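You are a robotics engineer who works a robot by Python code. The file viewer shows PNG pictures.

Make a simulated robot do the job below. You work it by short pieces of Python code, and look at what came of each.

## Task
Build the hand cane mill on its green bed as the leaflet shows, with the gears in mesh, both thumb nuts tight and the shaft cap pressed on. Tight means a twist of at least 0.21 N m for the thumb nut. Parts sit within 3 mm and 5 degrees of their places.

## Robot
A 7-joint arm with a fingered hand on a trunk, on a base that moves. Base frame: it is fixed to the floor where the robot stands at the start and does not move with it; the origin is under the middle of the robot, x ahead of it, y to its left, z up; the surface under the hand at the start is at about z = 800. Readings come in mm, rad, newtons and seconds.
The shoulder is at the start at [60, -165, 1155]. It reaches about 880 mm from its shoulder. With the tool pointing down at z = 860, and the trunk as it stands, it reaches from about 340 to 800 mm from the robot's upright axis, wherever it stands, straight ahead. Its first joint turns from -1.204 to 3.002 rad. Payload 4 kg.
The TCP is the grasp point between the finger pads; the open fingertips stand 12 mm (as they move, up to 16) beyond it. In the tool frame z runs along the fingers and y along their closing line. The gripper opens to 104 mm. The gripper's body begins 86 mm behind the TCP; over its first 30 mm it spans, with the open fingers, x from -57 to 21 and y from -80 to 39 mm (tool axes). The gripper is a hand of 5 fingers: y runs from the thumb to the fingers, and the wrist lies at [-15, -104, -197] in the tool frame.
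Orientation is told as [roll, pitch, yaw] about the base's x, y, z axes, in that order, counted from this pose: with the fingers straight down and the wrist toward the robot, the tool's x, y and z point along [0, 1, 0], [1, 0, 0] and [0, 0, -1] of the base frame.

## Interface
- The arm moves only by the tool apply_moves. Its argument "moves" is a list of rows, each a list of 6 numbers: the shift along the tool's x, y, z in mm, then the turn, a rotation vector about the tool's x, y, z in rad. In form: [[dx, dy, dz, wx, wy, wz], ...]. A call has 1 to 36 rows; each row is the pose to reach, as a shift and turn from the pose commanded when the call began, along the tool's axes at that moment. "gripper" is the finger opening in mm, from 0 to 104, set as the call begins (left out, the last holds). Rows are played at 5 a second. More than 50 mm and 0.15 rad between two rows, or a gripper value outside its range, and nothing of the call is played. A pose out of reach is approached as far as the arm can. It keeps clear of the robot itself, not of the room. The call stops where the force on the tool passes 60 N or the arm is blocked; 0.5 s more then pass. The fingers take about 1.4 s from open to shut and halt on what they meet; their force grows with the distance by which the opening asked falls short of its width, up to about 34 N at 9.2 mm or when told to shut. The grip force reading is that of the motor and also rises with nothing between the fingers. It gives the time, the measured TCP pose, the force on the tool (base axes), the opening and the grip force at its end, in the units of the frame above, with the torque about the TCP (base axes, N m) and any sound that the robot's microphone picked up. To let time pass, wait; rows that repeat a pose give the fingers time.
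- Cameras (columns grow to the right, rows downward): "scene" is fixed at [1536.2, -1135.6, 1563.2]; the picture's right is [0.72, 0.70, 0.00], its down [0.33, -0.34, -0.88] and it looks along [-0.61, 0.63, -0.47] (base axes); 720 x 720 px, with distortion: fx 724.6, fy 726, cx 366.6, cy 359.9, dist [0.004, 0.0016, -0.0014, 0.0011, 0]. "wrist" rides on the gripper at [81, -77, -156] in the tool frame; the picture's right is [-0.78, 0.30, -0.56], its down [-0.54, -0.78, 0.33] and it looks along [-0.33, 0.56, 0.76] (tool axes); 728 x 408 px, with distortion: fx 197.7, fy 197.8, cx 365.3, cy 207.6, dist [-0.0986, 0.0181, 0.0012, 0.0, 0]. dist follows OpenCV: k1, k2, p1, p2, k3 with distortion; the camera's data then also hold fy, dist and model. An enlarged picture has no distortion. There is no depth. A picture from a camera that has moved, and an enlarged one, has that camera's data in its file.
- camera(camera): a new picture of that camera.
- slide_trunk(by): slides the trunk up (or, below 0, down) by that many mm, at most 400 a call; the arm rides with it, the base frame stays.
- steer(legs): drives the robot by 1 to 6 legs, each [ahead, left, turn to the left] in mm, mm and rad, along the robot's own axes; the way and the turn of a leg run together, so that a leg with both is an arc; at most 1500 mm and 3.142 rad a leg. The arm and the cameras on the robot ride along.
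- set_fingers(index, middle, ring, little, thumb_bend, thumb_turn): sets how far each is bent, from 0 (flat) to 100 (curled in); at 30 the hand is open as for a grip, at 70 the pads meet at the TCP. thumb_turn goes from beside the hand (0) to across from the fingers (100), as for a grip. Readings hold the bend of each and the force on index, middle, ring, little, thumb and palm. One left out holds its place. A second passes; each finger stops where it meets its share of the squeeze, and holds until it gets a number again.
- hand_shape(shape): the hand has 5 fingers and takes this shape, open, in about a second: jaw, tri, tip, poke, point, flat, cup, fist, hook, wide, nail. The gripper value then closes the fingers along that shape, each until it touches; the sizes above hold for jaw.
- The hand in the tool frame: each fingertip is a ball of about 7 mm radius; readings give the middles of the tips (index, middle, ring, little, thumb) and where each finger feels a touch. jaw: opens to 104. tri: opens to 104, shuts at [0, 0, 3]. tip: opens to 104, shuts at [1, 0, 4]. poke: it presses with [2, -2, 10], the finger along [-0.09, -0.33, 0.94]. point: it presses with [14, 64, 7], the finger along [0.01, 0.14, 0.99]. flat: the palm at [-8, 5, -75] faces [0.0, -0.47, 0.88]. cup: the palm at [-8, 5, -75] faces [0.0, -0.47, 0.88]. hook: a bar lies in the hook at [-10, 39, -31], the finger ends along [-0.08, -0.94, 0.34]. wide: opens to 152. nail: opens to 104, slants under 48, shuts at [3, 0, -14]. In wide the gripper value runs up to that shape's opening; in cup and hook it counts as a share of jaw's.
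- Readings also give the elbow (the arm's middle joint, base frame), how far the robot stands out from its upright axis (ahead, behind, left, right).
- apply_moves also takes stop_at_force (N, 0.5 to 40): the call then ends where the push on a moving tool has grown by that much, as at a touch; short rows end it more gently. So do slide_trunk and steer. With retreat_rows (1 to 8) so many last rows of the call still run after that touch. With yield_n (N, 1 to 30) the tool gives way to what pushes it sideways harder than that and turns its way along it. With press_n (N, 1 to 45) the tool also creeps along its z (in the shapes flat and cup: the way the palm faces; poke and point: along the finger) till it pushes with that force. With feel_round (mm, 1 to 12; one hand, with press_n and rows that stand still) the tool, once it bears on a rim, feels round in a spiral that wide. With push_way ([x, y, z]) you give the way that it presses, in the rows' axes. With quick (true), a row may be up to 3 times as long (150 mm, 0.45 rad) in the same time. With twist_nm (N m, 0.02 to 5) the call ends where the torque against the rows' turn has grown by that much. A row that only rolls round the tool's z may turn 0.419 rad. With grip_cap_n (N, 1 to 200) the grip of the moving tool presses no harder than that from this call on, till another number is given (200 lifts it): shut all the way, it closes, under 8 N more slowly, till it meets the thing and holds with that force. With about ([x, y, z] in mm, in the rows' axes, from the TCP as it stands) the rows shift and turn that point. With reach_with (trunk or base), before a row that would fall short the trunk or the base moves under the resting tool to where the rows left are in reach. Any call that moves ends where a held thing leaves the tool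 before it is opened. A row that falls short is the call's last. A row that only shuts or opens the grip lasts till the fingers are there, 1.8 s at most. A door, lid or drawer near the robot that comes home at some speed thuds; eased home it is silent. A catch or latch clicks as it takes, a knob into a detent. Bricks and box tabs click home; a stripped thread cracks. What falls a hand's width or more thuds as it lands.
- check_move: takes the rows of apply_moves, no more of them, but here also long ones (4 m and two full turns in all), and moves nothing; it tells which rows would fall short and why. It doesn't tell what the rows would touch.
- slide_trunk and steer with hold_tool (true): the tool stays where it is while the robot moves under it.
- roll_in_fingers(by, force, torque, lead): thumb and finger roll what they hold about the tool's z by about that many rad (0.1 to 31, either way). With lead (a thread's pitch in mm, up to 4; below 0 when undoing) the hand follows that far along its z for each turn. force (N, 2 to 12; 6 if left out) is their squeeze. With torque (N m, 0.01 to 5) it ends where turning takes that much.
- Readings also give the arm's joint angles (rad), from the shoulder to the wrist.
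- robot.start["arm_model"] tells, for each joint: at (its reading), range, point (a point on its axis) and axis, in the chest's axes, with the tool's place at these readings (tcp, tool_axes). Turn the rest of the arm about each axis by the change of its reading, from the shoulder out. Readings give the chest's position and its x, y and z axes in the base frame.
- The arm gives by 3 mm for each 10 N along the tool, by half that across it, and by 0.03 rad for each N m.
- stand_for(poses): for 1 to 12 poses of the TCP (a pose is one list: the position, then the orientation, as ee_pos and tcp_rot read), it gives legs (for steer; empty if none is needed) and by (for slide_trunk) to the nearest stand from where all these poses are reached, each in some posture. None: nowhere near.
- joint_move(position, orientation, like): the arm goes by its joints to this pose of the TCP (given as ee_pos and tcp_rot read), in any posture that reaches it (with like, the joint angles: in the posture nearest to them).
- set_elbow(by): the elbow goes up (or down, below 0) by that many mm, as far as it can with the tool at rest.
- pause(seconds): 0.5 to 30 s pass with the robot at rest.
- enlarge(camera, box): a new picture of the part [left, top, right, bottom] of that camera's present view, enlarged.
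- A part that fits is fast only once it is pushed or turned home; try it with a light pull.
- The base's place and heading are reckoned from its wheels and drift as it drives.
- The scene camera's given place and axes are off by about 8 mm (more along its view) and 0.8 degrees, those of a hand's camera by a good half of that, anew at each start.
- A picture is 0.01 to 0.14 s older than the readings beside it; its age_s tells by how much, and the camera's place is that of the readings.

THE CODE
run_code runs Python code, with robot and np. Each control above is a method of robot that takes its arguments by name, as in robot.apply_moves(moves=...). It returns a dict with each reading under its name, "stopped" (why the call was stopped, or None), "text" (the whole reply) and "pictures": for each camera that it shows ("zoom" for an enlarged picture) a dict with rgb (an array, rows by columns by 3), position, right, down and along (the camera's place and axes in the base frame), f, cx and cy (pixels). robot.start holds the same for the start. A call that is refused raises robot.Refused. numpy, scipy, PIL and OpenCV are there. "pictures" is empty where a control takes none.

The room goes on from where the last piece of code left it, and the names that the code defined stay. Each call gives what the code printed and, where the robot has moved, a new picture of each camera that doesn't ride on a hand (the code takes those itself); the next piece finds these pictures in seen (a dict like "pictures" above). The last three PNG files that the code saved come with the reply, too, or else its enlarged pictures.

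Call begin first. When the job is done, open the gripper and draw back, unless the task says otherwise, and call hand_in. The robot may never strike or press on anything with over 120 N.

Request:
begin()

```text
The code runs in /workdir/runs/start0.
t: 0.0
ee_pos: [518.5, 49.9, 1189.3]
tcp_rot: [0.001, 0.003, 0.001]
force: [0.5, 0.6, -0.4]
ft_torque: [-0.02, -0.03, -0.01]
width: 103.4
gripper_force: 0.1
shape: jaw
bend: [30.0, 30.0, 30.0, 30.0, 30.0, 97.0]
finger forces: [0.1, 0.1, 0.0, 0.0, 0.0, 0.1]
fingertips: [[6.4, 58.3, 3.0], [-10.7, 59.0, 4.1], [-27.7, 59.0, 0.2], [-43.4, 57.5, -19.1], [-0.8, -58.9, 2.1]]
joint angles: [2.021, 0.356, -1.405, 1.693, -1.744, 1.688, -1.831]
elbow: [353.4, -265.1, 1297.1]
trunk travel left (down, up): [-650.0, 260.0]
robot x, y, heading: [3.0, -3.1, -0.001]
stands out: [595.0, 240.0, 240.0, 331.0]
chest position: [4.3, -1.0, 1155.4]
chest axes: [[1.0, 0.0, -0.0027], [0.0, 1.0, 0.0014], [0.0027, -0.0014, 1.0]]
at 0 s; pictures: scene
```

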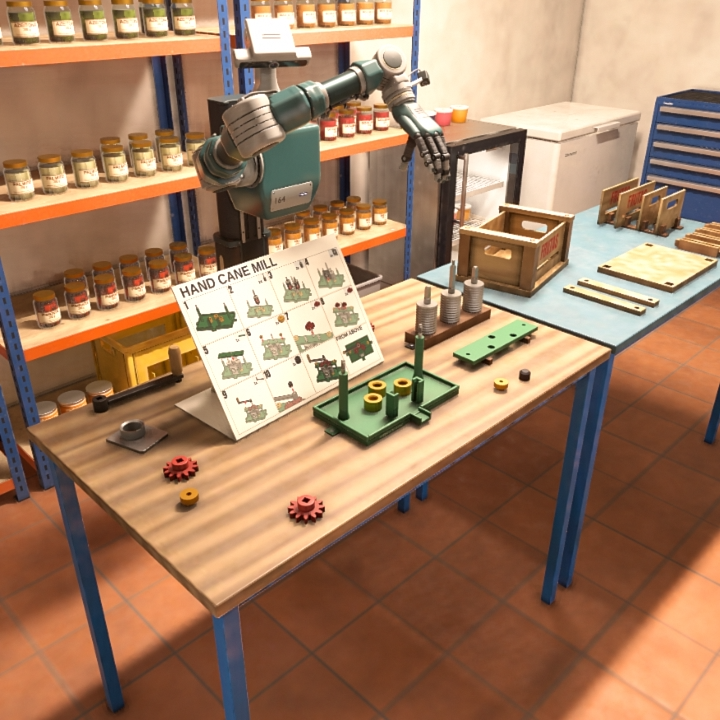

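```python
from PIL import Image
import cv2
def save(p,name):
    Image.fromarray(p['rgb']).save(name)
print(robot.start.keys())
r=robot.enlarge(camera='scene',box=[165,225,395,455]); save(r['pictures']['zoom'],'leaf.png')
print({k:v for k,v in r['pictures']['zoom'].items() if k!='rgb'}, r['pictures']['zoom']['rgb'].shape)
r=robot.enlarge(camera='scene',box=[300,250,560,510]); save(r['pictures']['zoom'],'z2.png')
r=robot.enlarge(camera='scene',box=[80,320,340,580]); save(r['pictures']['zoom'],'z3.png')
print(robot.start['arm_model'])
```

```text
dict_keys(['stopped', 'text', 't', 'ee_pos', 'tcp_rot', 'force', 'ft_torque', 'width', 'gripper_force', 'shape', 'bend', 'finger forces', 'fingertips', 'joint angles', 'elbow', 'trunk travel left (down, up)', 'robot x, y, heading', 'stands out', 'chest position', 'chest axes', 'pictures', 'arm_model'])
{'position': array([ 1536.2, -1135.6,  1563.2]), 'right': array([0.7182, 0.6959, 0.    ]), 'down': array([ 0.3275, -0.338 , -0.8823]), 'along': array([-0.614 ,  0.6337, -0.4706]), 'f': 2266.3, 'cx': 631.0, 'cy': 421.7, 'age_s': 0.094} (720, 720, 3)
{'at': [2.02092, 0.35675, -1.40429, 1.69367, -1.74306, 1.68826, -1.8305], 'range': [[-1.15192, 2.96706], [-0.40143, 2.56563], [-2.56563, 2.56563], [0.03491, 2.51327], [-2.86234, 2.86234], [-2.00713, 2.00713], [-3.00197, 3.00197]], 'point': [[56.9, -93.3, 0.2], [56.9, -163.3, 0.3], [142.8, -198.9, 42.2], [348.1, -263.4, 145.8], [378.9, -169.7, 179.9], [407.7, 39.2, 233.4], [440.9, 39.2, 189.6]], 'axis': [[0.0, -1.0, 0.0014], [0.4375, -0.0013, -0.8992], [0.8426, -0.3486, 0.4105], [-0.4835, -0.154, 0.8617], [0.1321, 0.9603, 0.2458], [-0.7697, 0.2557, -0.585], [0.6048, -0.0014, -0.7963]], 'slides': [False, False, False, False, False, False, False], 'tcp': [512.9, 53.9, 36.5], 'tool_axes': [[-0.0001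, 1.0, -0.0018], [1.0, 0.0001, 0.0038], [0.0038, -0.0018, -1.0]]}
at 0 s; pictures: leaf.png, z2.png, z3.png
```

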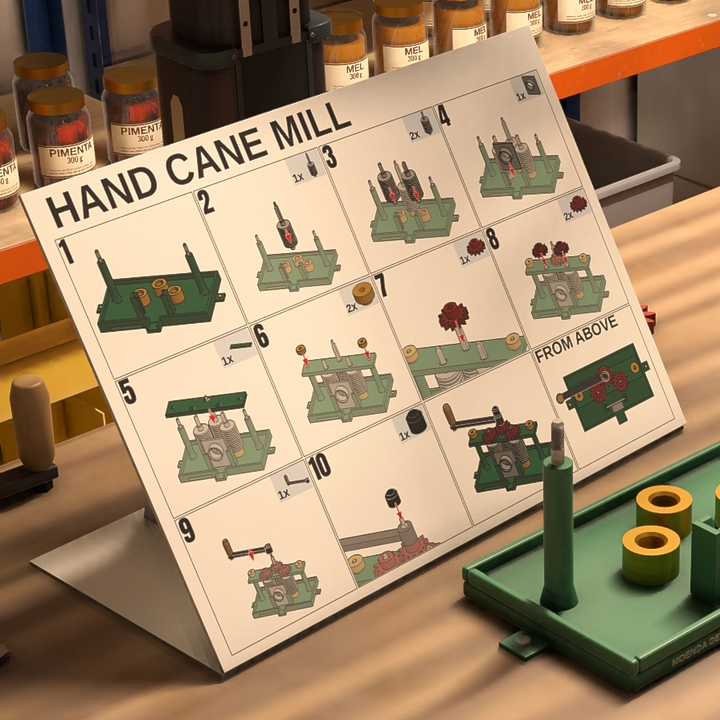

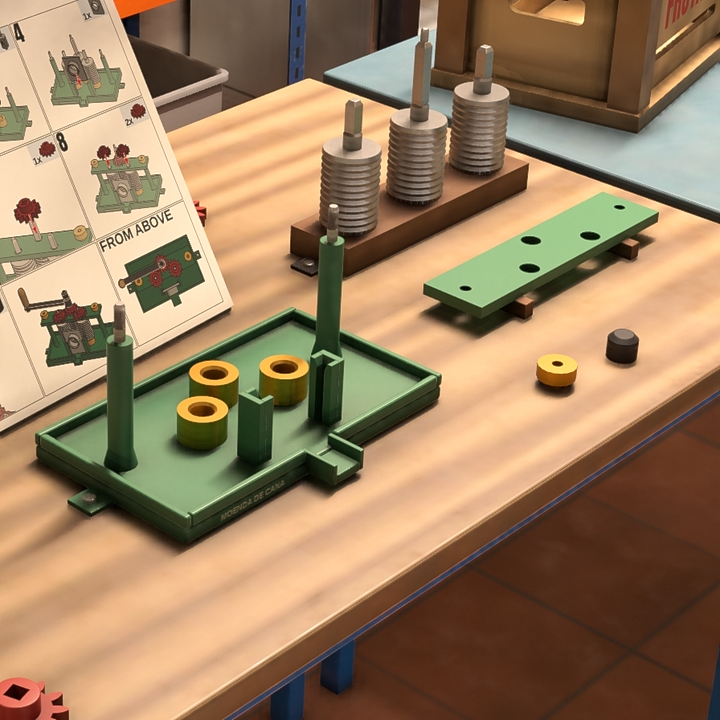

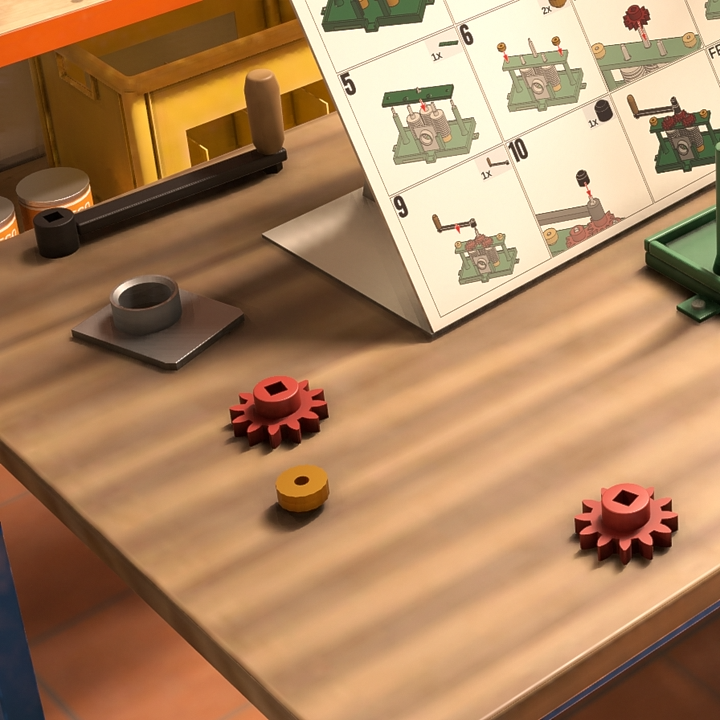

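```python
def zoom(box,name,cam='scene'):
    r=robot.enlarge(camera=cam,box=list(box)); p=r['pictures']['zoom']; save(p,name); return p
zoom([175,265,285,375],'a.png');zoom([260,240,370,350],'b.png');zoom([205,335,315,445],'c.png')
```

```text
at 0 s; pictures: a.png, b.png, c.png
```

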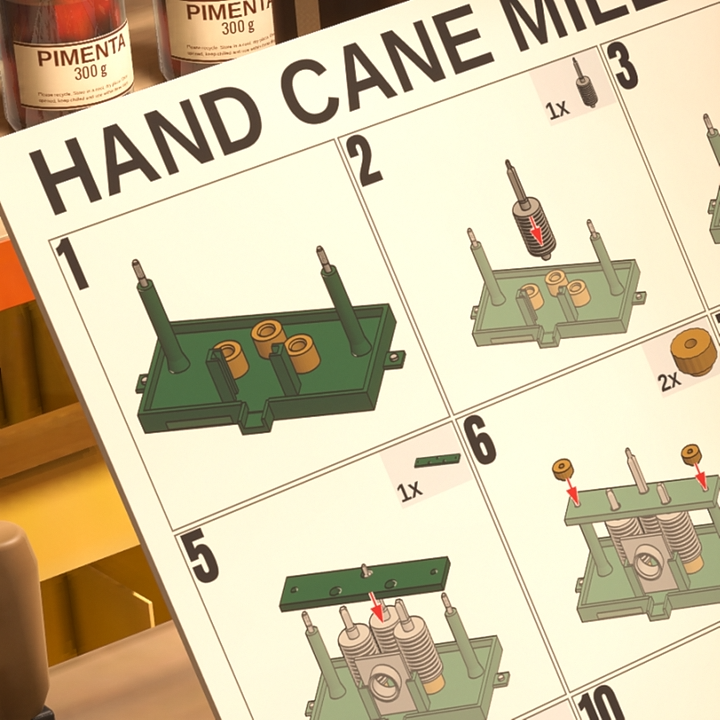

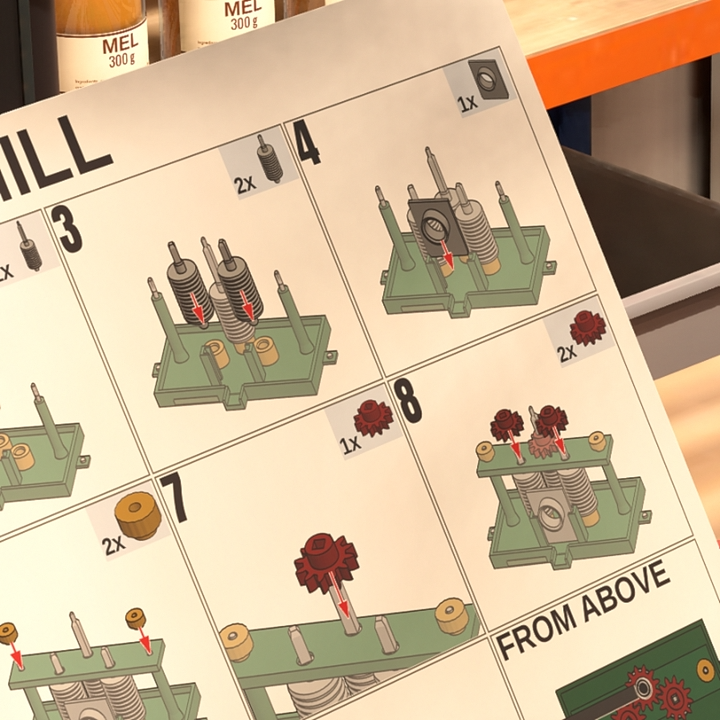

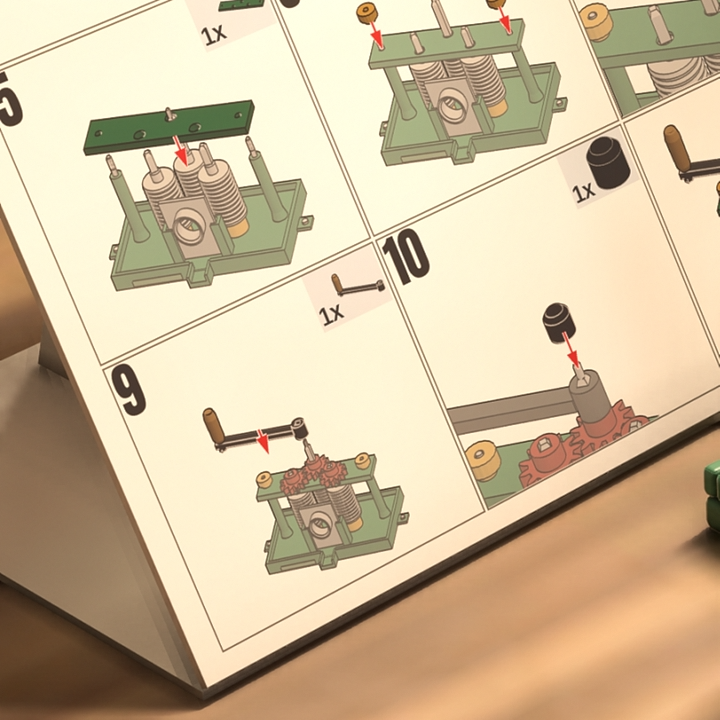

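```python
zoom([285,300,395,410],'a.png');zoom([305,325,385,405],'b.png')
r=robot.camera(camera='wrist'); save(r['pictures']['wrist'],'c.png'); print({k:v for k,v in r['pictures']['wrist'].items() if k!='rgb'})
```

```text
{'position': array([ 441.3,  131.3, 1346.3]), 'right': array([ 0.2964, -0.7769,  0.5555]), 'down': array([-0.7772, -0.5342, -0.3324]), 'along': array([ 0.555 , -0.3332, -0.7622]), 'f': 197.7, 'cx': 365.3, 'cy': 207.6, 'fy': 197.8, 'dist': array([-0.0986,  0.0181,  0.0012,  0.    ,  0.    ]), 'model': 'radial', 'age_s': 0.04}
at 0 s; pictures: a.png, b.png, c.png
```

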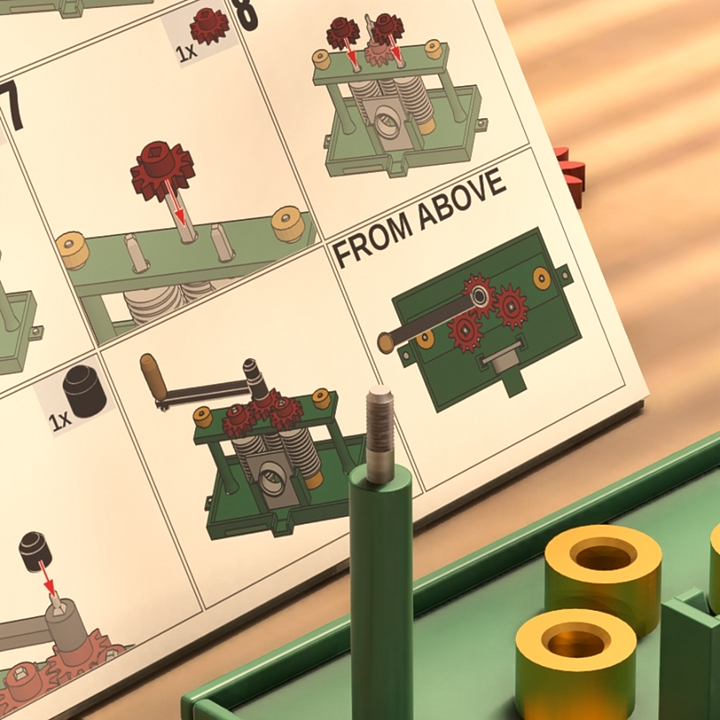

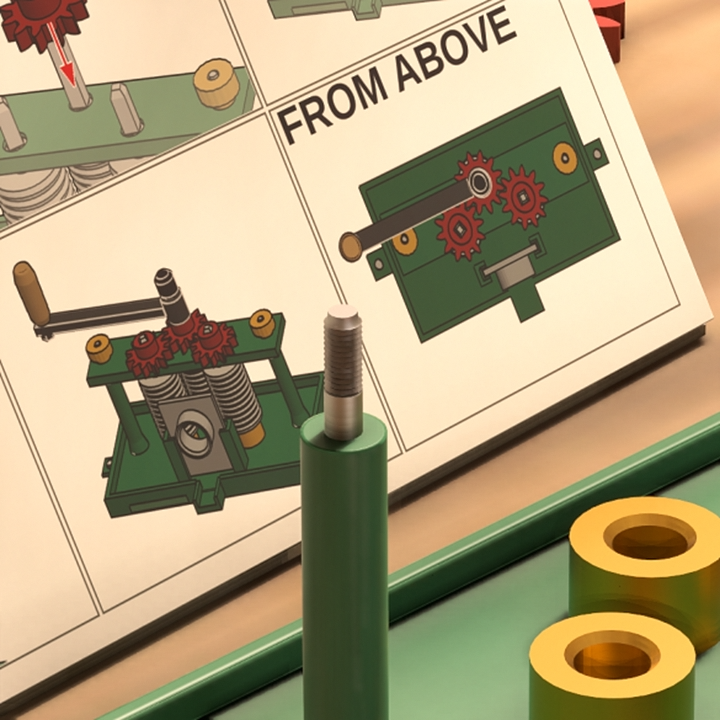

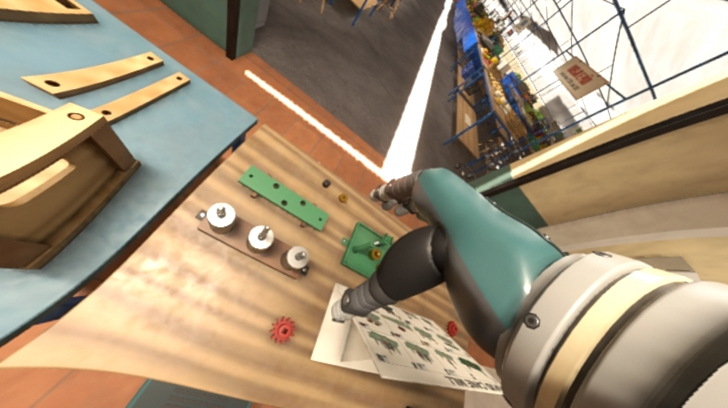

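```python
from scipy.spatial.transform import Rotation as Rot
np.set_printoptions(precision=2,suppress=True,linewidth=150)
R0=np.array([[0,1,0],[1,0,0],[0,0,-1]],float).T
def rpy2R(rpy): return Rot.from_euler('xyz',rpy).as_matrix()@R0
def R2rpy(R): return Rot.from_matrix(R@R0.T).as_euler('xyz')
def camR(p): return np.array([p['right'],p['down'],p['along']],float).T
def Kd(p):
    K=np.array([[p['f'],0,p['cx']],[0,p.get('fy',p['f']),p['cy']],[0,0,1]],float)
    d=np.array(p.get('dist',np.zeros(5)),float)
    return K,d
def ray(p,u,v):
    K,d=Kd(p)
    x=cv2.undistortPointsIter(np.array([[[u,v]]],float),K,d,None,None,(cv2.TERM_CRITERIA_COUNT|cv2.TERM_CRITERIA_EPS,100,1e-9))[0,0]
    r=camR(p)@np.array([x[0],x[1],1.]); return np.array(p['position'],float), r/np.linalg.norm(r)
def onz(p,u,v,z):
    o,r=ray(p,u,v); return o+r*(z-o[2])/r[2]
def proj(p,X):
    X=np.atleast_2d(np.array(X,float)); K,d=Kd(p)
    c=(X-np.array(p['position']))@np.linalg.inv(camR(p)).T
    uv,_=cv2.projectPoints(c,np.zeros(3),np.zeros(3),K,d); return uv[:,0,:]
def tri(rays):
    A=np.zeros((3,3));b=np.zeros(3)
    for o,r in rays:
        M=np.eye(3)-np.outer(r,r);A+=M;b+=M@o
    X=np.linalg.solve(A,b)
    return X,[float(np.linalg.norm((np.eye(3)-np.outer(r,r))@(X-o))) for o,r in rays]
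S=robot.start['pictures']['scene']
W=r['pictures']['wrist']
for n,(u,v,z) in dict(gearA=(181,466,812),gearB=(306,507,812),nutA=(189,496,810),nutB=(501,384,810),cap=(524,374,810),plate=(136,436,803),crankhub=(100,402,812),crankh=(176,378,812),
   postL=(344,417,808),postR=(418,400,808),bush1=(373,398,825),bush2=(377,385,825),bush3=(402,382,825),leafL=(236,441,800),leafR=(384,362,800),leafback=(175,405,800),bridge1=(458,357,815),bridge2=(533,326,815),
   t1=(28,430,800),t2=(218,612,800),t3=(610,350,800),t4=(412,279,800),r1=(427,337,825),r2=(450,323,825),r3=(472,313,825)).items():
    print(n,onz(S,u,v,z))
print(onz(W,283,329,810),onz(W,326,184,810),onz(W,343,198,810),onz(W,451,327,810))
print(tri([ray(S,524,374),ray(W,326,184)]),tri([ray(S,501,384),ray(W,343,198)]))
```

```text
gearA [ 596.51 -627.3   812.  ]
gearB [ 833.35 -549.37  812.  ]
nutA [ 673.48 -662.66  810.  ]
nutB [828.09  -3.42 810.  ]
cap [838.65  65.97 810.  ]
plate [ 445.21 -627.43  803.  ]
crankhub [ 299.36 -620.68  812.  ]
crankh [ 324.32 -461.59  812.  ]
postL [ 682.23 -316.95  808.  ]
postR [ 743.73 -169.49  808.  ]
bush1 [ 692.95 -247.18  825.  ]
bush2 [ 663.56 -204.58  825.  ]
bush3 [ 691.92 -160.06  825.  ]
leafL [ 588.45 -504.98  800.  ]
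leafR [575.16 -88.06 800.  ]
leafback [ 398.12 -513.3   800.  ]
bridge1 [695.65  22.15 815.  ]
bridge2 [727.02 273.81 815.  ]
t1 [ 276.11 -757.52  800.  ]
t2 [ 900.39 -769.19  800.  ]
t3 [908.05 314.58 800.  ]
t4 [295.12 329.71 800.  ]
r1 [595.12  35.31 825.  ]
r2 [586.1  131.58 825.  ]
r3 [589.07 214.67 825.  ]
[407.18 -16.93 810.  ] [820.39  58.09 810.  ] [812.17 -14.21 810.  ] [ 587.52 -635.1   810.  ]
(array([831.74,  62.46, 805.44]), [8.615580169381106, 8.6155801693808]) (array([822.11,  -9.81, 807.58]), [9.045024234238932, 9.045024234238916])
at 0 s; pictures: none, as the robot has not moved
```

```python
Z={}
Z['rack']=zoom([395,245,505,355],'a.png');Z['bed']=zoom([305,315,465,475],'b.png');Z['bridge']=zoom([440,300,550,410],'c.png')
```

```text
at 0 s; pictures: a.png, b.png, c.png
```

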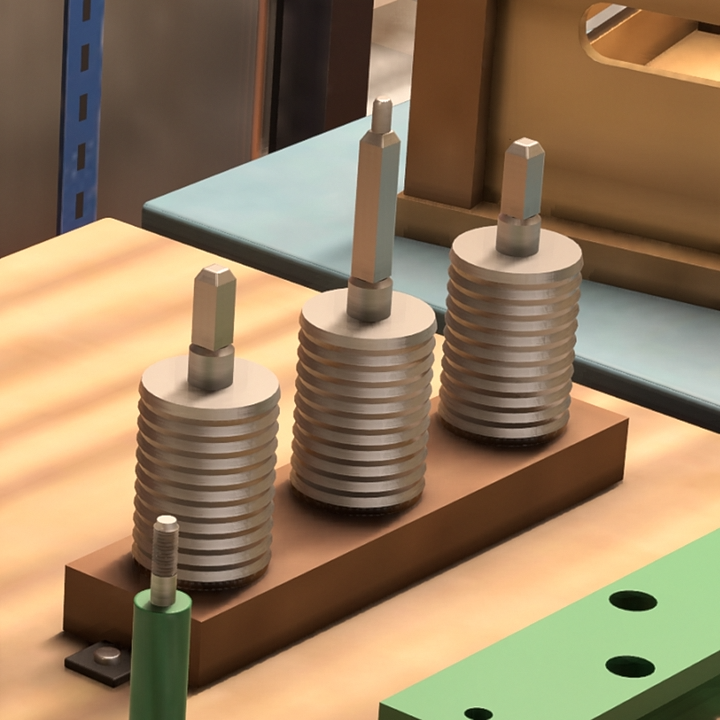

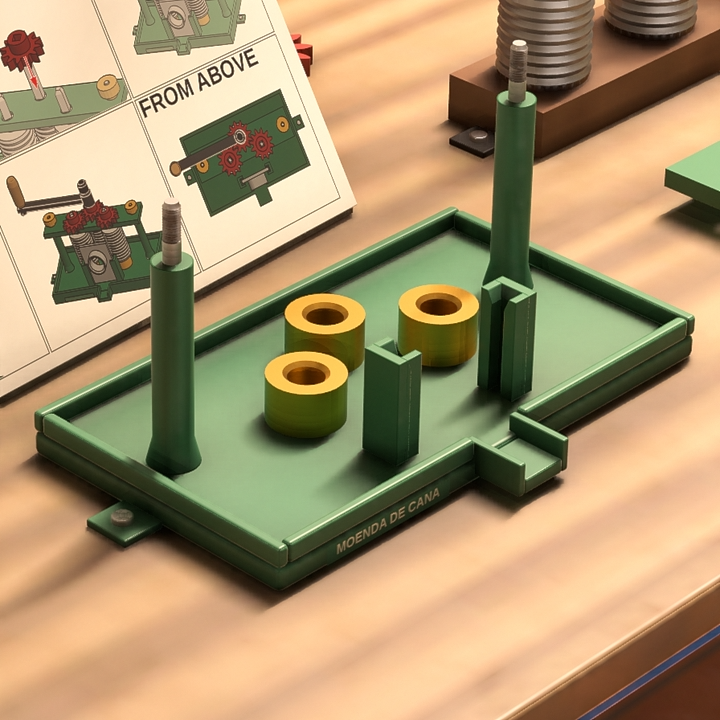

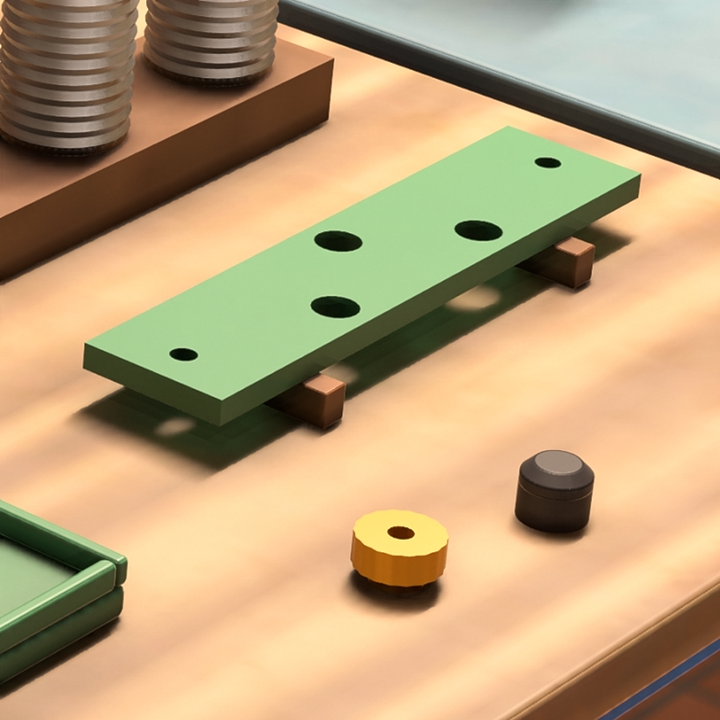

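```python
def onplane(p,u,v,ax,val):
    o,r=ray(p,u,v); return o+r*(val-o[ax])/r[ax]
print('leaf top',onplane(S,172,288,1,-508),onplane(S,334,234,1,-91))
b=Z['bed']
print('postL base',onz(b,173,462,812),'top',onplane(b,171,206,1,-318),onplane(b,171,260,1,-318))
print('postR base',onz(b,509,285,812))
for uv in [(306,372),(325,315),(438,305)]: print(onz(b,*uv,835))
for uv in [(36,455),(284,585),(692,350)]: print(onz(b,*uv,800))
rk=Z['rack']
for uv in [(64,635),(200,685),(625,478)]: print(onz(rk,*uv,800))
LAST={'r':robot.start}
def st(): return LAST['r']
def pose():
    r=LAST['r']; return np.array(r['ee_pos'],float), rpy2R(r['tcp_rot'])
def show(r=None,full=False):
    r=r or st()
    print('t',r['t'],'pos',np.array(r['ee_pos']),'rpy',np.round(r['tcp_rot'],3).tolist(),'F',r['force'],'T',r['ft_torque'],'w',r['width'],'gf',r['gripper_force'],'ff',r['finger forces'],'stopped',r['stopped'])
    if full: print(r['text'])
def rows_to(p0,Ra,p1,Rb,step=40,astep=0.12,n=None):
    d=Ra.T@(p1-p0); w=Rot.from_matrix(Ra.T@Rb).as_rotvec()
    if n is None: n=int(max(1,np.ceil(np.linalg.norm(d)/step),np.ceil(np.linalg.norm(w)/astep)))
    return [list(np.r_[d*(i+1)/n,w*(i+1)/n]) for i in range(n)]
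def chk(p1,Rb):
    p0,Ra=pose(); r=robot.check_move(moves=rows_to(p0,Ra,np.array(p1,float),Rb,n=10)); return r['text']
for p in [(690,-215,1080),(690,-215,900),(830,60,810),(833,-549,810),(407,-17,810),(300,-620,820),(590,130,880),(445,-627,810)]:
    print(p,robot.stand_for(poses=[list(p)+[0,0,0]])['text'])
print(chk((690,-215,1080),R0))
```

```text
leaf top [ 439.19 -508.   1062.2 ] [ 425.03  -91.   1061.07]
postL base [ 687.79 -323.87  812.  ] top [ 683.17 -318.    931.68] [ 682.61 -318.    906.09]
postR base [ 691.04 -107.78  812.  ]
[ 703.54 -258.46  835.  ]
[ 675.68 -216.98  835.  ]
[ 705.9  -175.24  835.  ]
[ 627.48 -348.38  800.  ]
[ 773.12 -344.17  800.  ]
[777.13 -79.03 800.  ]
[543.16  17.77 800.  ]
[603.32  21.66 800.  ]
[608.76 267.82 800.  ]
(690, -215, 1080) legs: []
by: 100.0
(690, -215, 900) legs: []
by: 0.0
(830, 60, 810) legs: [[225.0, 0.0, 0.0]]
by: 0.0
(833, -549, 810) legs: [[225.0, -150.0, 0.0]]
by: 0.0
(407, -17, 810) legs: []
by: 0.0
(300, -620, 820) legs: []
by: 0.0
(590, 130, 880) legs: []
by: 0.0
(445, -627, 810) legs: [[0.0, -75.0, 0.0]]
by: 0.0
every row is in reach
fingertips at the last pose, as now bent (base frame): [[748.0, -208.0, 1078.0], [749.0, -225.0, 1077.0], [749.0, -242.0, 1081.0], [747.0, -257.0, 1100.0], [631.0, -213.0, 1079.0]]
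at 0 s; pictures: scene
```

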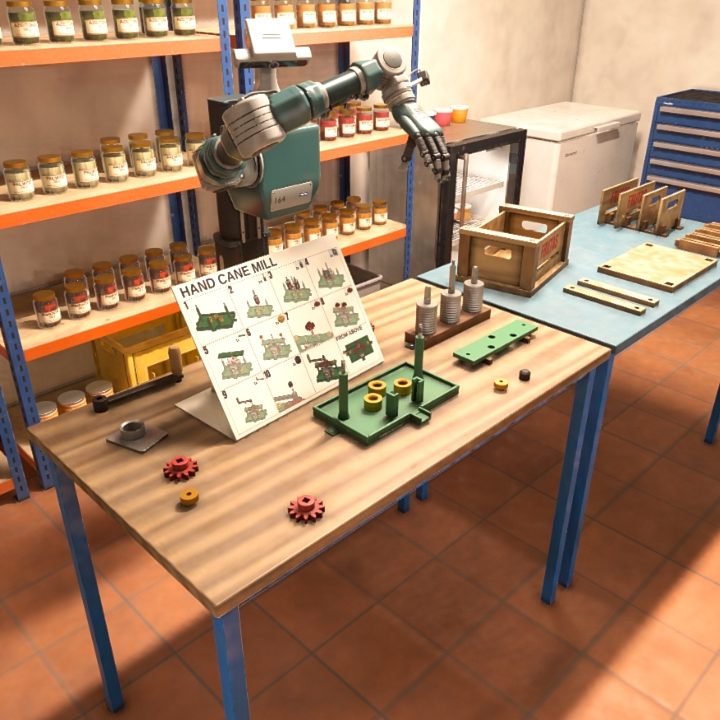

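```python
def segdist(a,b,c,d):
    t=np.linspace(0,1,41)[:,None]; P=a+(b-a)*t; Q=c+(d-c)*t
    return np.min(np.linalg.norm(P[:,None]-Q[None],axis=2))
LEAF=(np.array([439,-510,1062.]),np.array([425,-88,1062.]))
def clear():
    r=st(); p,R=pose(); w=p+R@np.array([-15,-104,-197.]); e=np.array(r['elbow'])
    c=np.array(r['chest position']); ax=np.array(r['chest axes']); s=c+ax.T@np.array([56.9,-163.3,0])
    return dict(elbow=e.round(0).tolist(),wrist=w.round(0).tolist(),fore=round(segdist(e,w,*LEAF)),upper=round(segdist(s,e,*LEAF)),q=r['joint angles'],chestz=c[2])
def call(name,**k):
    r=getattr(robot,name)(**k)
    if 'ee_pos' in r: LAST['r']=r
    return r
def go(p1,Rb=None,step=40,astep=0.12,quiet=False,**k):
    p0,Ra=pose()
    if Rb is None: Rb=Ra
    rows=rows_to(p0,Ra,np.array(p1,float),Rb,step,astep)
    if len(rows)>36: rows=rows_to(p0,Ra,np.array(p1,float),Rb,n=36)
    r=call('apply_moves',moves=rows,**k)
    p,R=pose(); e=np.linalg.norm(p-p1); ea=np.linalg.norm(Rot.from_matrix(R.T@Rb).as_rotvec())
    if not quiet or r['stopped'] or e>3: show(); print('  err',round(e,2),round(ea,4),clear())
    return r
def Ryaw(y,p=0,r=0): return rpy2R([r,p,y])
PICS={}
def snap(name,box=None,cam='wrist',out=None):
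    if box is None: r=robot.camera(camera=cam); p=r['pictures'][cam]
    else: r=robot.enlarge(camera=cam,box=[int(round(x)) for x in box]); p=r['pictures']['zoom']
    p=dict(p); p['tcp']=pose(); p['cam']=cam; p['state']=st(); PICS[name]=p
    if out: save(p,out)
    return p
r=call('slide_trunk',by=100); show(); print(clear())
go([680,100,1100],Ryaw(0.0))
p=snap('s1',out='a.png')
print(st()['text'])
```

```text
t 1.8 pos [ 520.6   50.  1288. ] rpy [0.001, 0.005, 0.001] F [0.0, 0.0, 0.0] T [-0.01, 0.01, -0.03] w 103.4 gf 0.0 ff [0.1, 0.0, 0.0, 0.0, 0.0, 0.0] stopped None
{'elbow': [354.0, -264.0, 1396.0], 'wrist': [418.0, 35.0, 1486.0], 'fore': 343, 'upper': 333, 'q': [2.021, 0.356, -1.4, 1.691, -1.742, 1.691, -1.833], 'chestz': np.float64(1251.6)}
t 4.4 pos [ 680.5  101.7 1102.4] rpy [0.0, -0.002, 0.0] F [-0.7, -0.5, 0.3] T [0.03, -0.01, 0.03] w 103.9 gf 0.0 ff [0.1, 0.0, 0.0, 0.0, 0.0, 0.0] stopped None
  err 2.98 0.002 {'elbow': [400.0, -179.0, 1294.0], 'wrist': [576.0, 87.0, 1299.0], 'fore': 233, 'upper': 234, 'q': [1.693, 0.108, -1.62, 1.175, -2.03, 1.283, -1.995], 'chestz': np.float64(1251.7)}
t: 4.4
ee_pos: [680.5, 101.7, 1102.4]
tcp_rot: [0.0, -0.002, 0.0]
force: [-0.7, -0.5, 0.3]
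ft_torque: [0.03, -0.01, 0.03]
width: 103.9
gripper_force: 0.0
shape: jaw
bend: [30.0, 30.0, 30.0, 30.0, 30.0, 97.0]
finger forces: [0.1, 0.0, 0.0, 0.0, 0.0, 0.0]
fingertips: [[6.4, 58.3, 3.0], [-10.7, 59.0, 4.1], [-27.7, 59.0, 0.2], [-43.4, 57.5, -19.1], [-0.8, -58.9, 2.1]]
joint angles: [1.693, 0.108, -1.62, 1.175, -2.03, 1.283, -1.995]
elbow: [399.6, -179.1, 1294.4]
joints allow a turn about the tool's z of: [1.047, -0.698]
trunk travel left (down, up): [-750.0, 160.0]
robot x, y, heading: [3.0, -3.1, -0.001]
stands out: [756.0, 240.0, 240.0, 250.0]
chest position: [4.5, -1.4, 1251.7]
chest axes: [[1.0, 0.0, -0.0034], [0.0, 1.0, 0.0008], [0.0034, -0.0008, 1.0]]
at 4 s; pictures: scene, a.png
```

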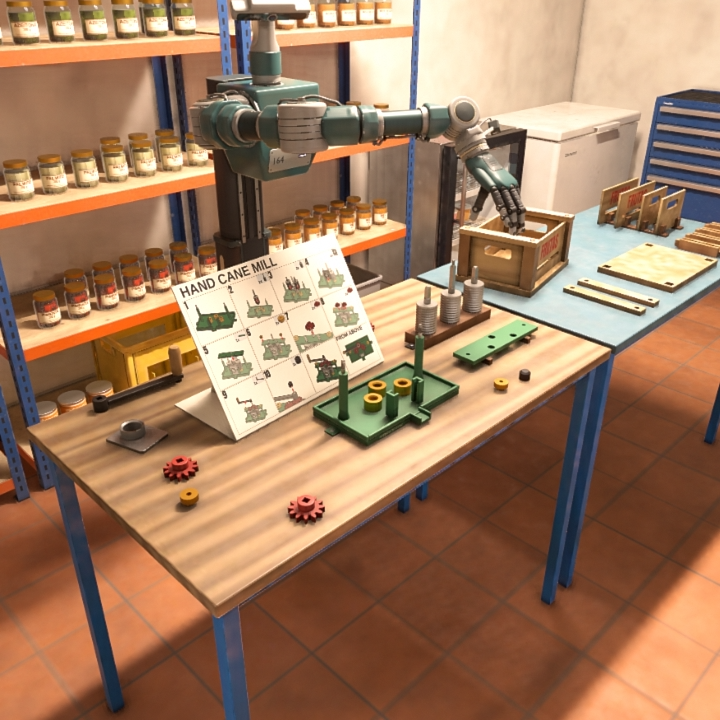

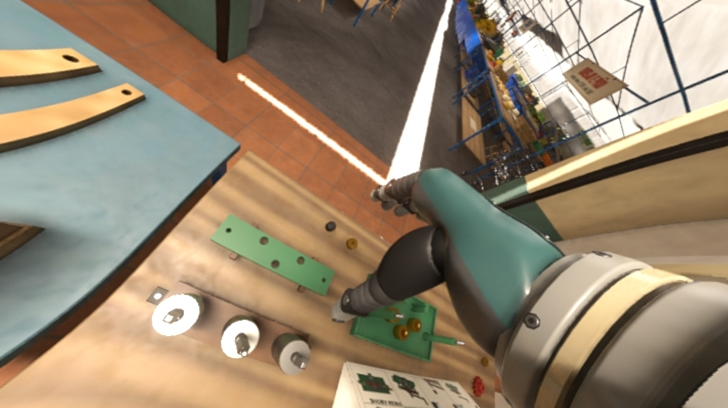

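```python
def wcam():
    p,R=pose()
    w=dict(W); 
    w['position']=p+R@WT; M=R@WR; w['right'],w['down'],w['along']=M.T
    return w
p=PICS['s1']; pp,RR=p['tcp']
WT=RR.T@(p['position']-pp); WR=RR.T@camR(p)
print(WT,WR)
pp,RR=np.array(robot.start['ee_pos']),rpy2R(robot.start['tcp_rot']); print(RR.T@(W['position']-pp),RR.T@camR(W))
def look(name,X,size=120,out=None,cam='wrist'):
    uv=proj(wcam() if cam=='wrist' else S,X)[0]
    h=size/2; Wd,Ht=(728,408) if cam=='wrist' else (720,720)
    u=np.clip(uv[0],h,Wd-h); v=np.clip(uv[1],h,Ht-h)
    return snap(name,[u-h,v-h,u+h,v+h],cam,out)
p=look('c0',[710,145,820],150,'a.png'); print(p['rgb'].shape,p['f'],p['cx'],p['cy'],p['along'],PICS['s1']['along'])
p=look('r0',[580,145,900],180,'b.png')
p=look('b0',[690,-215,840],150,'c.png')
```

```text
[  80.9   -79.29 -155.16] [[-0.78 -0.53 -0.33]
 [ 0.3  -0.78  0.56]
 [-0.56  0.33  0.76]]
[  81.63  -77.59 -156.69] [[-0.78 -0.53 -0.33]
 [ 0.29 -0.78  0.56]
 [-0.56  0.33  0.76]]
(409, 728, 3) 493.2 599.5 95.7 [ 0.56 -0.33 -0.76] [ 0.56 -0.33 -0.76]
at 4 s; pictures: a.png, b.png, c.png
```

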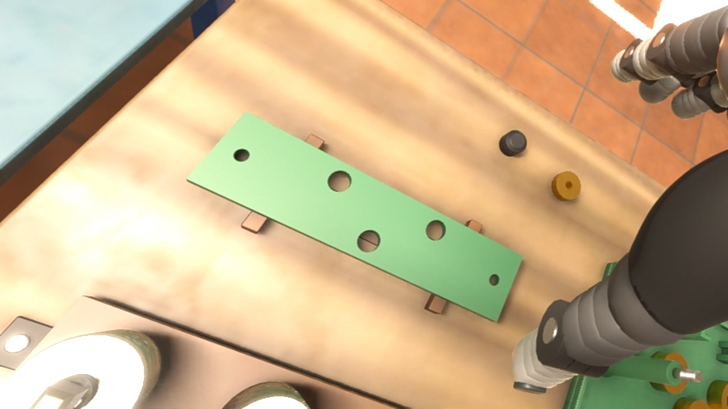

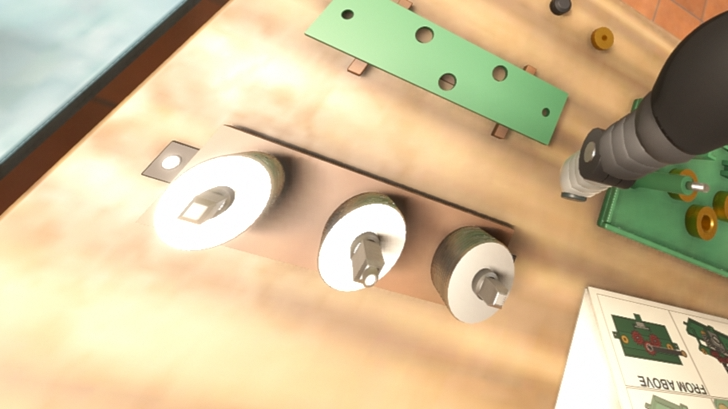

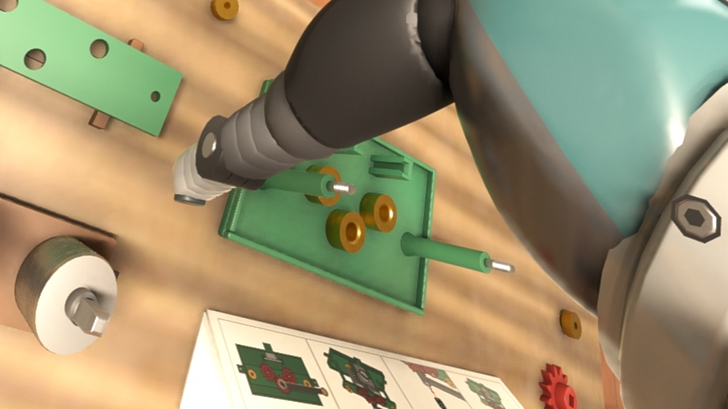

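```python
def look(name,X,size=120,out=None,cam='wrist'):
    if cam=='wrist':
        uv=proj(wcam(),X)[0]; hw=size/2; hh=hw*408/728; Wd,Ht=728,408
    else:
        uv=proj(S,X)[0]; hw=hh=size/2; Wd=Ht=720
    u=np.clip(uv[0],hw,Wd-hw); v=np.clip(uv[1],hh,Ht-hh)
    return snap(name,[u-hw,v-hh,u+hw,v+hh],cam,out)
def mosaic(names,out,cols=2,scale=1):
    ims=[PICS[n]['rgb'] if isinstance(n,str) else n for n in names]
    h=max(i.shape[0] for i in ims); w=max(i.shape[1] for i in ims)
    rows=(len(ims)+cols-1)//cols; M=np.zeros((rows*h,cols*w,3),np.uint8)
    for k,i in enumerate(ims): M[k//cols*h:k//cols*h+i.shape[0],k%cols*w:k%cols*w+i.shape[1]]=i
    if scale!=1: M=cv2.resize(M,None,fx=scale,fy=scale,interpolation=cv2.INTER_AREA)
    Image.fromarray(M).save(out)
views=[([660,60,1040],(0,0,0)),([600,40,1060],(0,0,0.5)),([640,100,1050],(0,-0.3,0.2)),([600,0,1060],(0.3,0,0.3)),([560,120,1080],(0,-0.2,-0.3)),([660,60,1040],(0.2,-0.15,0.8))]
for i,(p,a) in enumerate(views):
    t=chk(p,rpy2R(a))
    print(i,t[:150])
```

```text
0 every row is in reach
fingertips at the last pose, as now bent (base frame): [[716.0, 66.0, 1037.0], [717.0, 49.0, 1036.0], [717.0, 32.0, 1040.0], [71
1 every row is in reach
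fingertips at the last pose, as now bent (base frame): [[646.0, 73.0, 1057.0], [655.0, 58.0, 1056.0], [663.0, 43.0, 1060.0], [66
2 every row is in reach
fingertips at the last pose, as now bent (base frame): [[692.0, 117.0, 1064.0], [697.0, 100.0, 1063.0], [699.0, 83.0, 1067.0], [
3 every row is in reach
fingertips at the last pose, as now bent (base frame): [[651.0, 23.0, 1059.0], [657.0, 8.0, 1053.0], [662.0, -8.0, 1051.0], [666
4 every row is in reach
fingertips at the last pose, as now bent (base frame): [[615.0, 108.0, 1088.0], [611.0, 92.0, 1087.0], [605.0, 76.0, 1091.0], [5
5 would fall short: row 10 (row 10: joint 7 at its end (1 is at the shoulder); short by 5.0 mm and 0.07 rad; another posture of the arm reaches the last
at 4 s; pictures: scene
```

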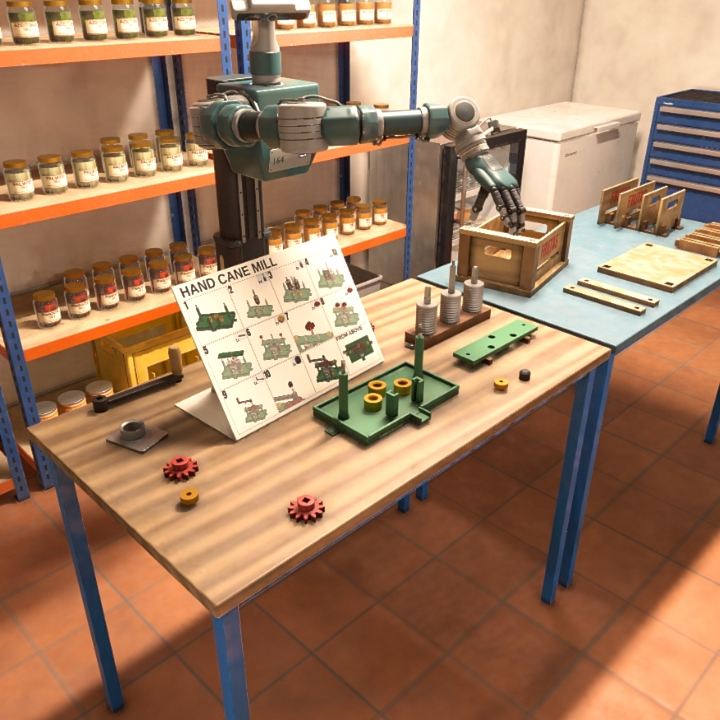

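```python
views=[([660,60,1040],(0,0,0)),([600,40,1060],(0,0,0.5)),([640,100,1050],(0,-0.3,0.2)),([600,0,1060],(0.3,0,0.3)),([560,120,1080],(0,-0.2,-0.3)),([700,60,1030],(-0.2,0.1,0.5)),([700,100,1030],(0.0,-0.4,-0.5))]
for i,(p,a) in enumerate(views):
    t=chk(p,rpy2R(a))
    if not t.startswith('every'): print(i,'skip',t[:200]); continue
    go(p,rpy2R(a)); call('pause',seconds=0.5)
    q=look(f'c{i+1}',[710,145,820],200)
    pp,RR=q['tcp']; print('   off',RR.T@(q['position']-pp), Rot.from_matrix(WR.T@RR.T@camR(q)).as_rotvec()*1000)
mosaic([n for n in PICS if n[0]=='c'],'a.png')
```

```text
t 5.2 pos [ 659.5   59.4 1037.9] rpy [0.002, -0.003, 0.0] F [0.5, -0.5, 0.0] T [-0.01, -0.03, 0.04] w 103.9 gf 0.0 ff [0.1, 0.1, 0.0, 0.1, 0.1, 0.0] stopped None
  err 2.24 0.0036 {'elbow': [395.0, -230.0, 1266.0], 'wrist': [555.0, 44.0, 1235.0], 'fore': 194, 'upper': 207, 'q': [1.618, 0.257, -1.686, 1.384, -2.128, 1.227, -1.88], 'chestz': np.float64(1253.0)}
   off [  80.51  -79.79 -155.1 ] [-0.27  1.14 -1.66]
t 7.2 pos [ 598.4   42.  1060.5] rpy [-0.005, -0.002, 0.497] F [0.1, 0.2, 0.9] T [0.03, 0.04, 0.04] w 103.9 gf 0.1 ff [0.0, 0.1, 0.1, 0.0, 0.1, 0.0] stopped None
  err 2.61 0.0062 {'elbow': [373.0, -305.0, 1272.0], 'wrist': [513.0, -20.0, 1257.0], 'fore': 203, 'upper': 219, 'q': [1.642, 0.49, -1.651, 1.679, -1.983, 1.04, -2.318], 'chestz': np.float64(1253.0)}
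   off [  79.95  -81.48 -153.7 ] [-0.47  2.3   1.08]
t 8.9 pos [ 638.2  100.1 1049.3] rpy [0.0, -0.297, 0.205] F [1.0, 0.3, 0.3] T [0.05, 0.03, 0.0] w 103.9 gf 0.1 ff [0.0, 0.1, 0.1, 0.1, 0.1, 0.0] stopped None
  err 1.93 0.0058 {'elbow': [389.0, -251.0, 1245.0], 'wrist': [487.0, 53.0, 1207.0], 'fore': 163, 'upper': 187, 'q': [1.555, 0.312, -1.682, 1.648, -2.532, 1.148, -1.742], 'chestz': np.float64(1253.6)}
   off [  79.93  -78.79 -156.93] [0.6  0.85 0.11]
t 10.6 pos [ 599.7   -1.3 1060.9] rpy [0.302, -0.002, 0.293] F [-0.4, -1.0, 0.1] T [-0.02, 0.02, 0.0] w 103.9 gf 0.0 ff [0.1, 0.1, 0.0, 0.0, 0.0, 0.1] stopped None
  err 1.61 0.0075 {'elbow': [339.0, -365.0, 1254.0], 'wrist': [521.0, -101.0, 1244.0], 'fore': 187, 'upper': 214, 'q': [1.562, 0.682, -1.58, 1.721, -1.887, 0.911, -2.189], 'chestz': np.float64(1253.3)}
   off [  78.71  -77.74 -155.73] [ 1.04 -0.85 -1.22]
t 12.8 pos [ 561.2  119.9 1079.5] rpy [0.003, -0.198, -0.294] F [-0.2, -1.2, -0.1] T [0.01, 0.0, 0.02] w 103.9 gf 0.1 ff [0.1, 0.0, 0.0, 0.0, 0.1, 0.0] stopped None
  err 1.3 0.0075 {'elbow': [400.0, -169.0, 1292.0], 'wrist': [422.0, 146.0, 1252.0], 'fore': 219, 'upper': 232, 'q': [1.689, 0.075, -1.693, 1.663, -2.272, 1.707, -1.279], 'chestz': np.float64(1253.3)}
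   off [  78.72  -77.44 -156.23] [-2.1   1.48  1.75]
t 15.5 pos [ 700.    58.8 1031.7] rpy [-0.197, 0.101, 0.496] F [0.2, 0.2, 0.5] T [-0.01, 0.03, 0.0] w 103.9 gf 0.1 ff [0.0, 0.0, 0.0, 0.0, 0.0, 0.0] stopped None
  err 2.08 0.0053 {'elbow': [400.0, -198.0, 1266.0], 'wrist': [615.0, 40.0, 1237.0], 'fore': 199, 'upper': 206, 'q': [1.611, 0.154, -1.698, 1.07, -1.894, 1.066, -2.677], 'chestz': np.float64(1253.3)}
   off [  80.98  -78.7  -157.67] [-0.37  2.09 -0.68]
t 19.0 pos [ 700.    99.3 1030. ] rpy [0.0, -0.406, -0.498] F [0.7, 0.2, -0.4] T [0.02, -0.01, -0.04] w 103.9 gf 0.0 ff [0.0, 0.1, 0.0, 0.1, 0.1, 0.1] stopped None
  err 0.7 0.0063 {'elbow': [396.0, -112.0, 1233.0], 'wrist': [541.0, 169.0, 1170.0], 'fore': 162, 'upper': 174, 'q': [1.59, -0.099, -1.813, 1.091, -2.487, 1.555, -1.339], 'chestz': np.float64(1232.4)}
   off [  78.45  -77.39 -155.94] [-1.3  -0.3  -1.45]
at 19 s; pictures: scene, a.png
```

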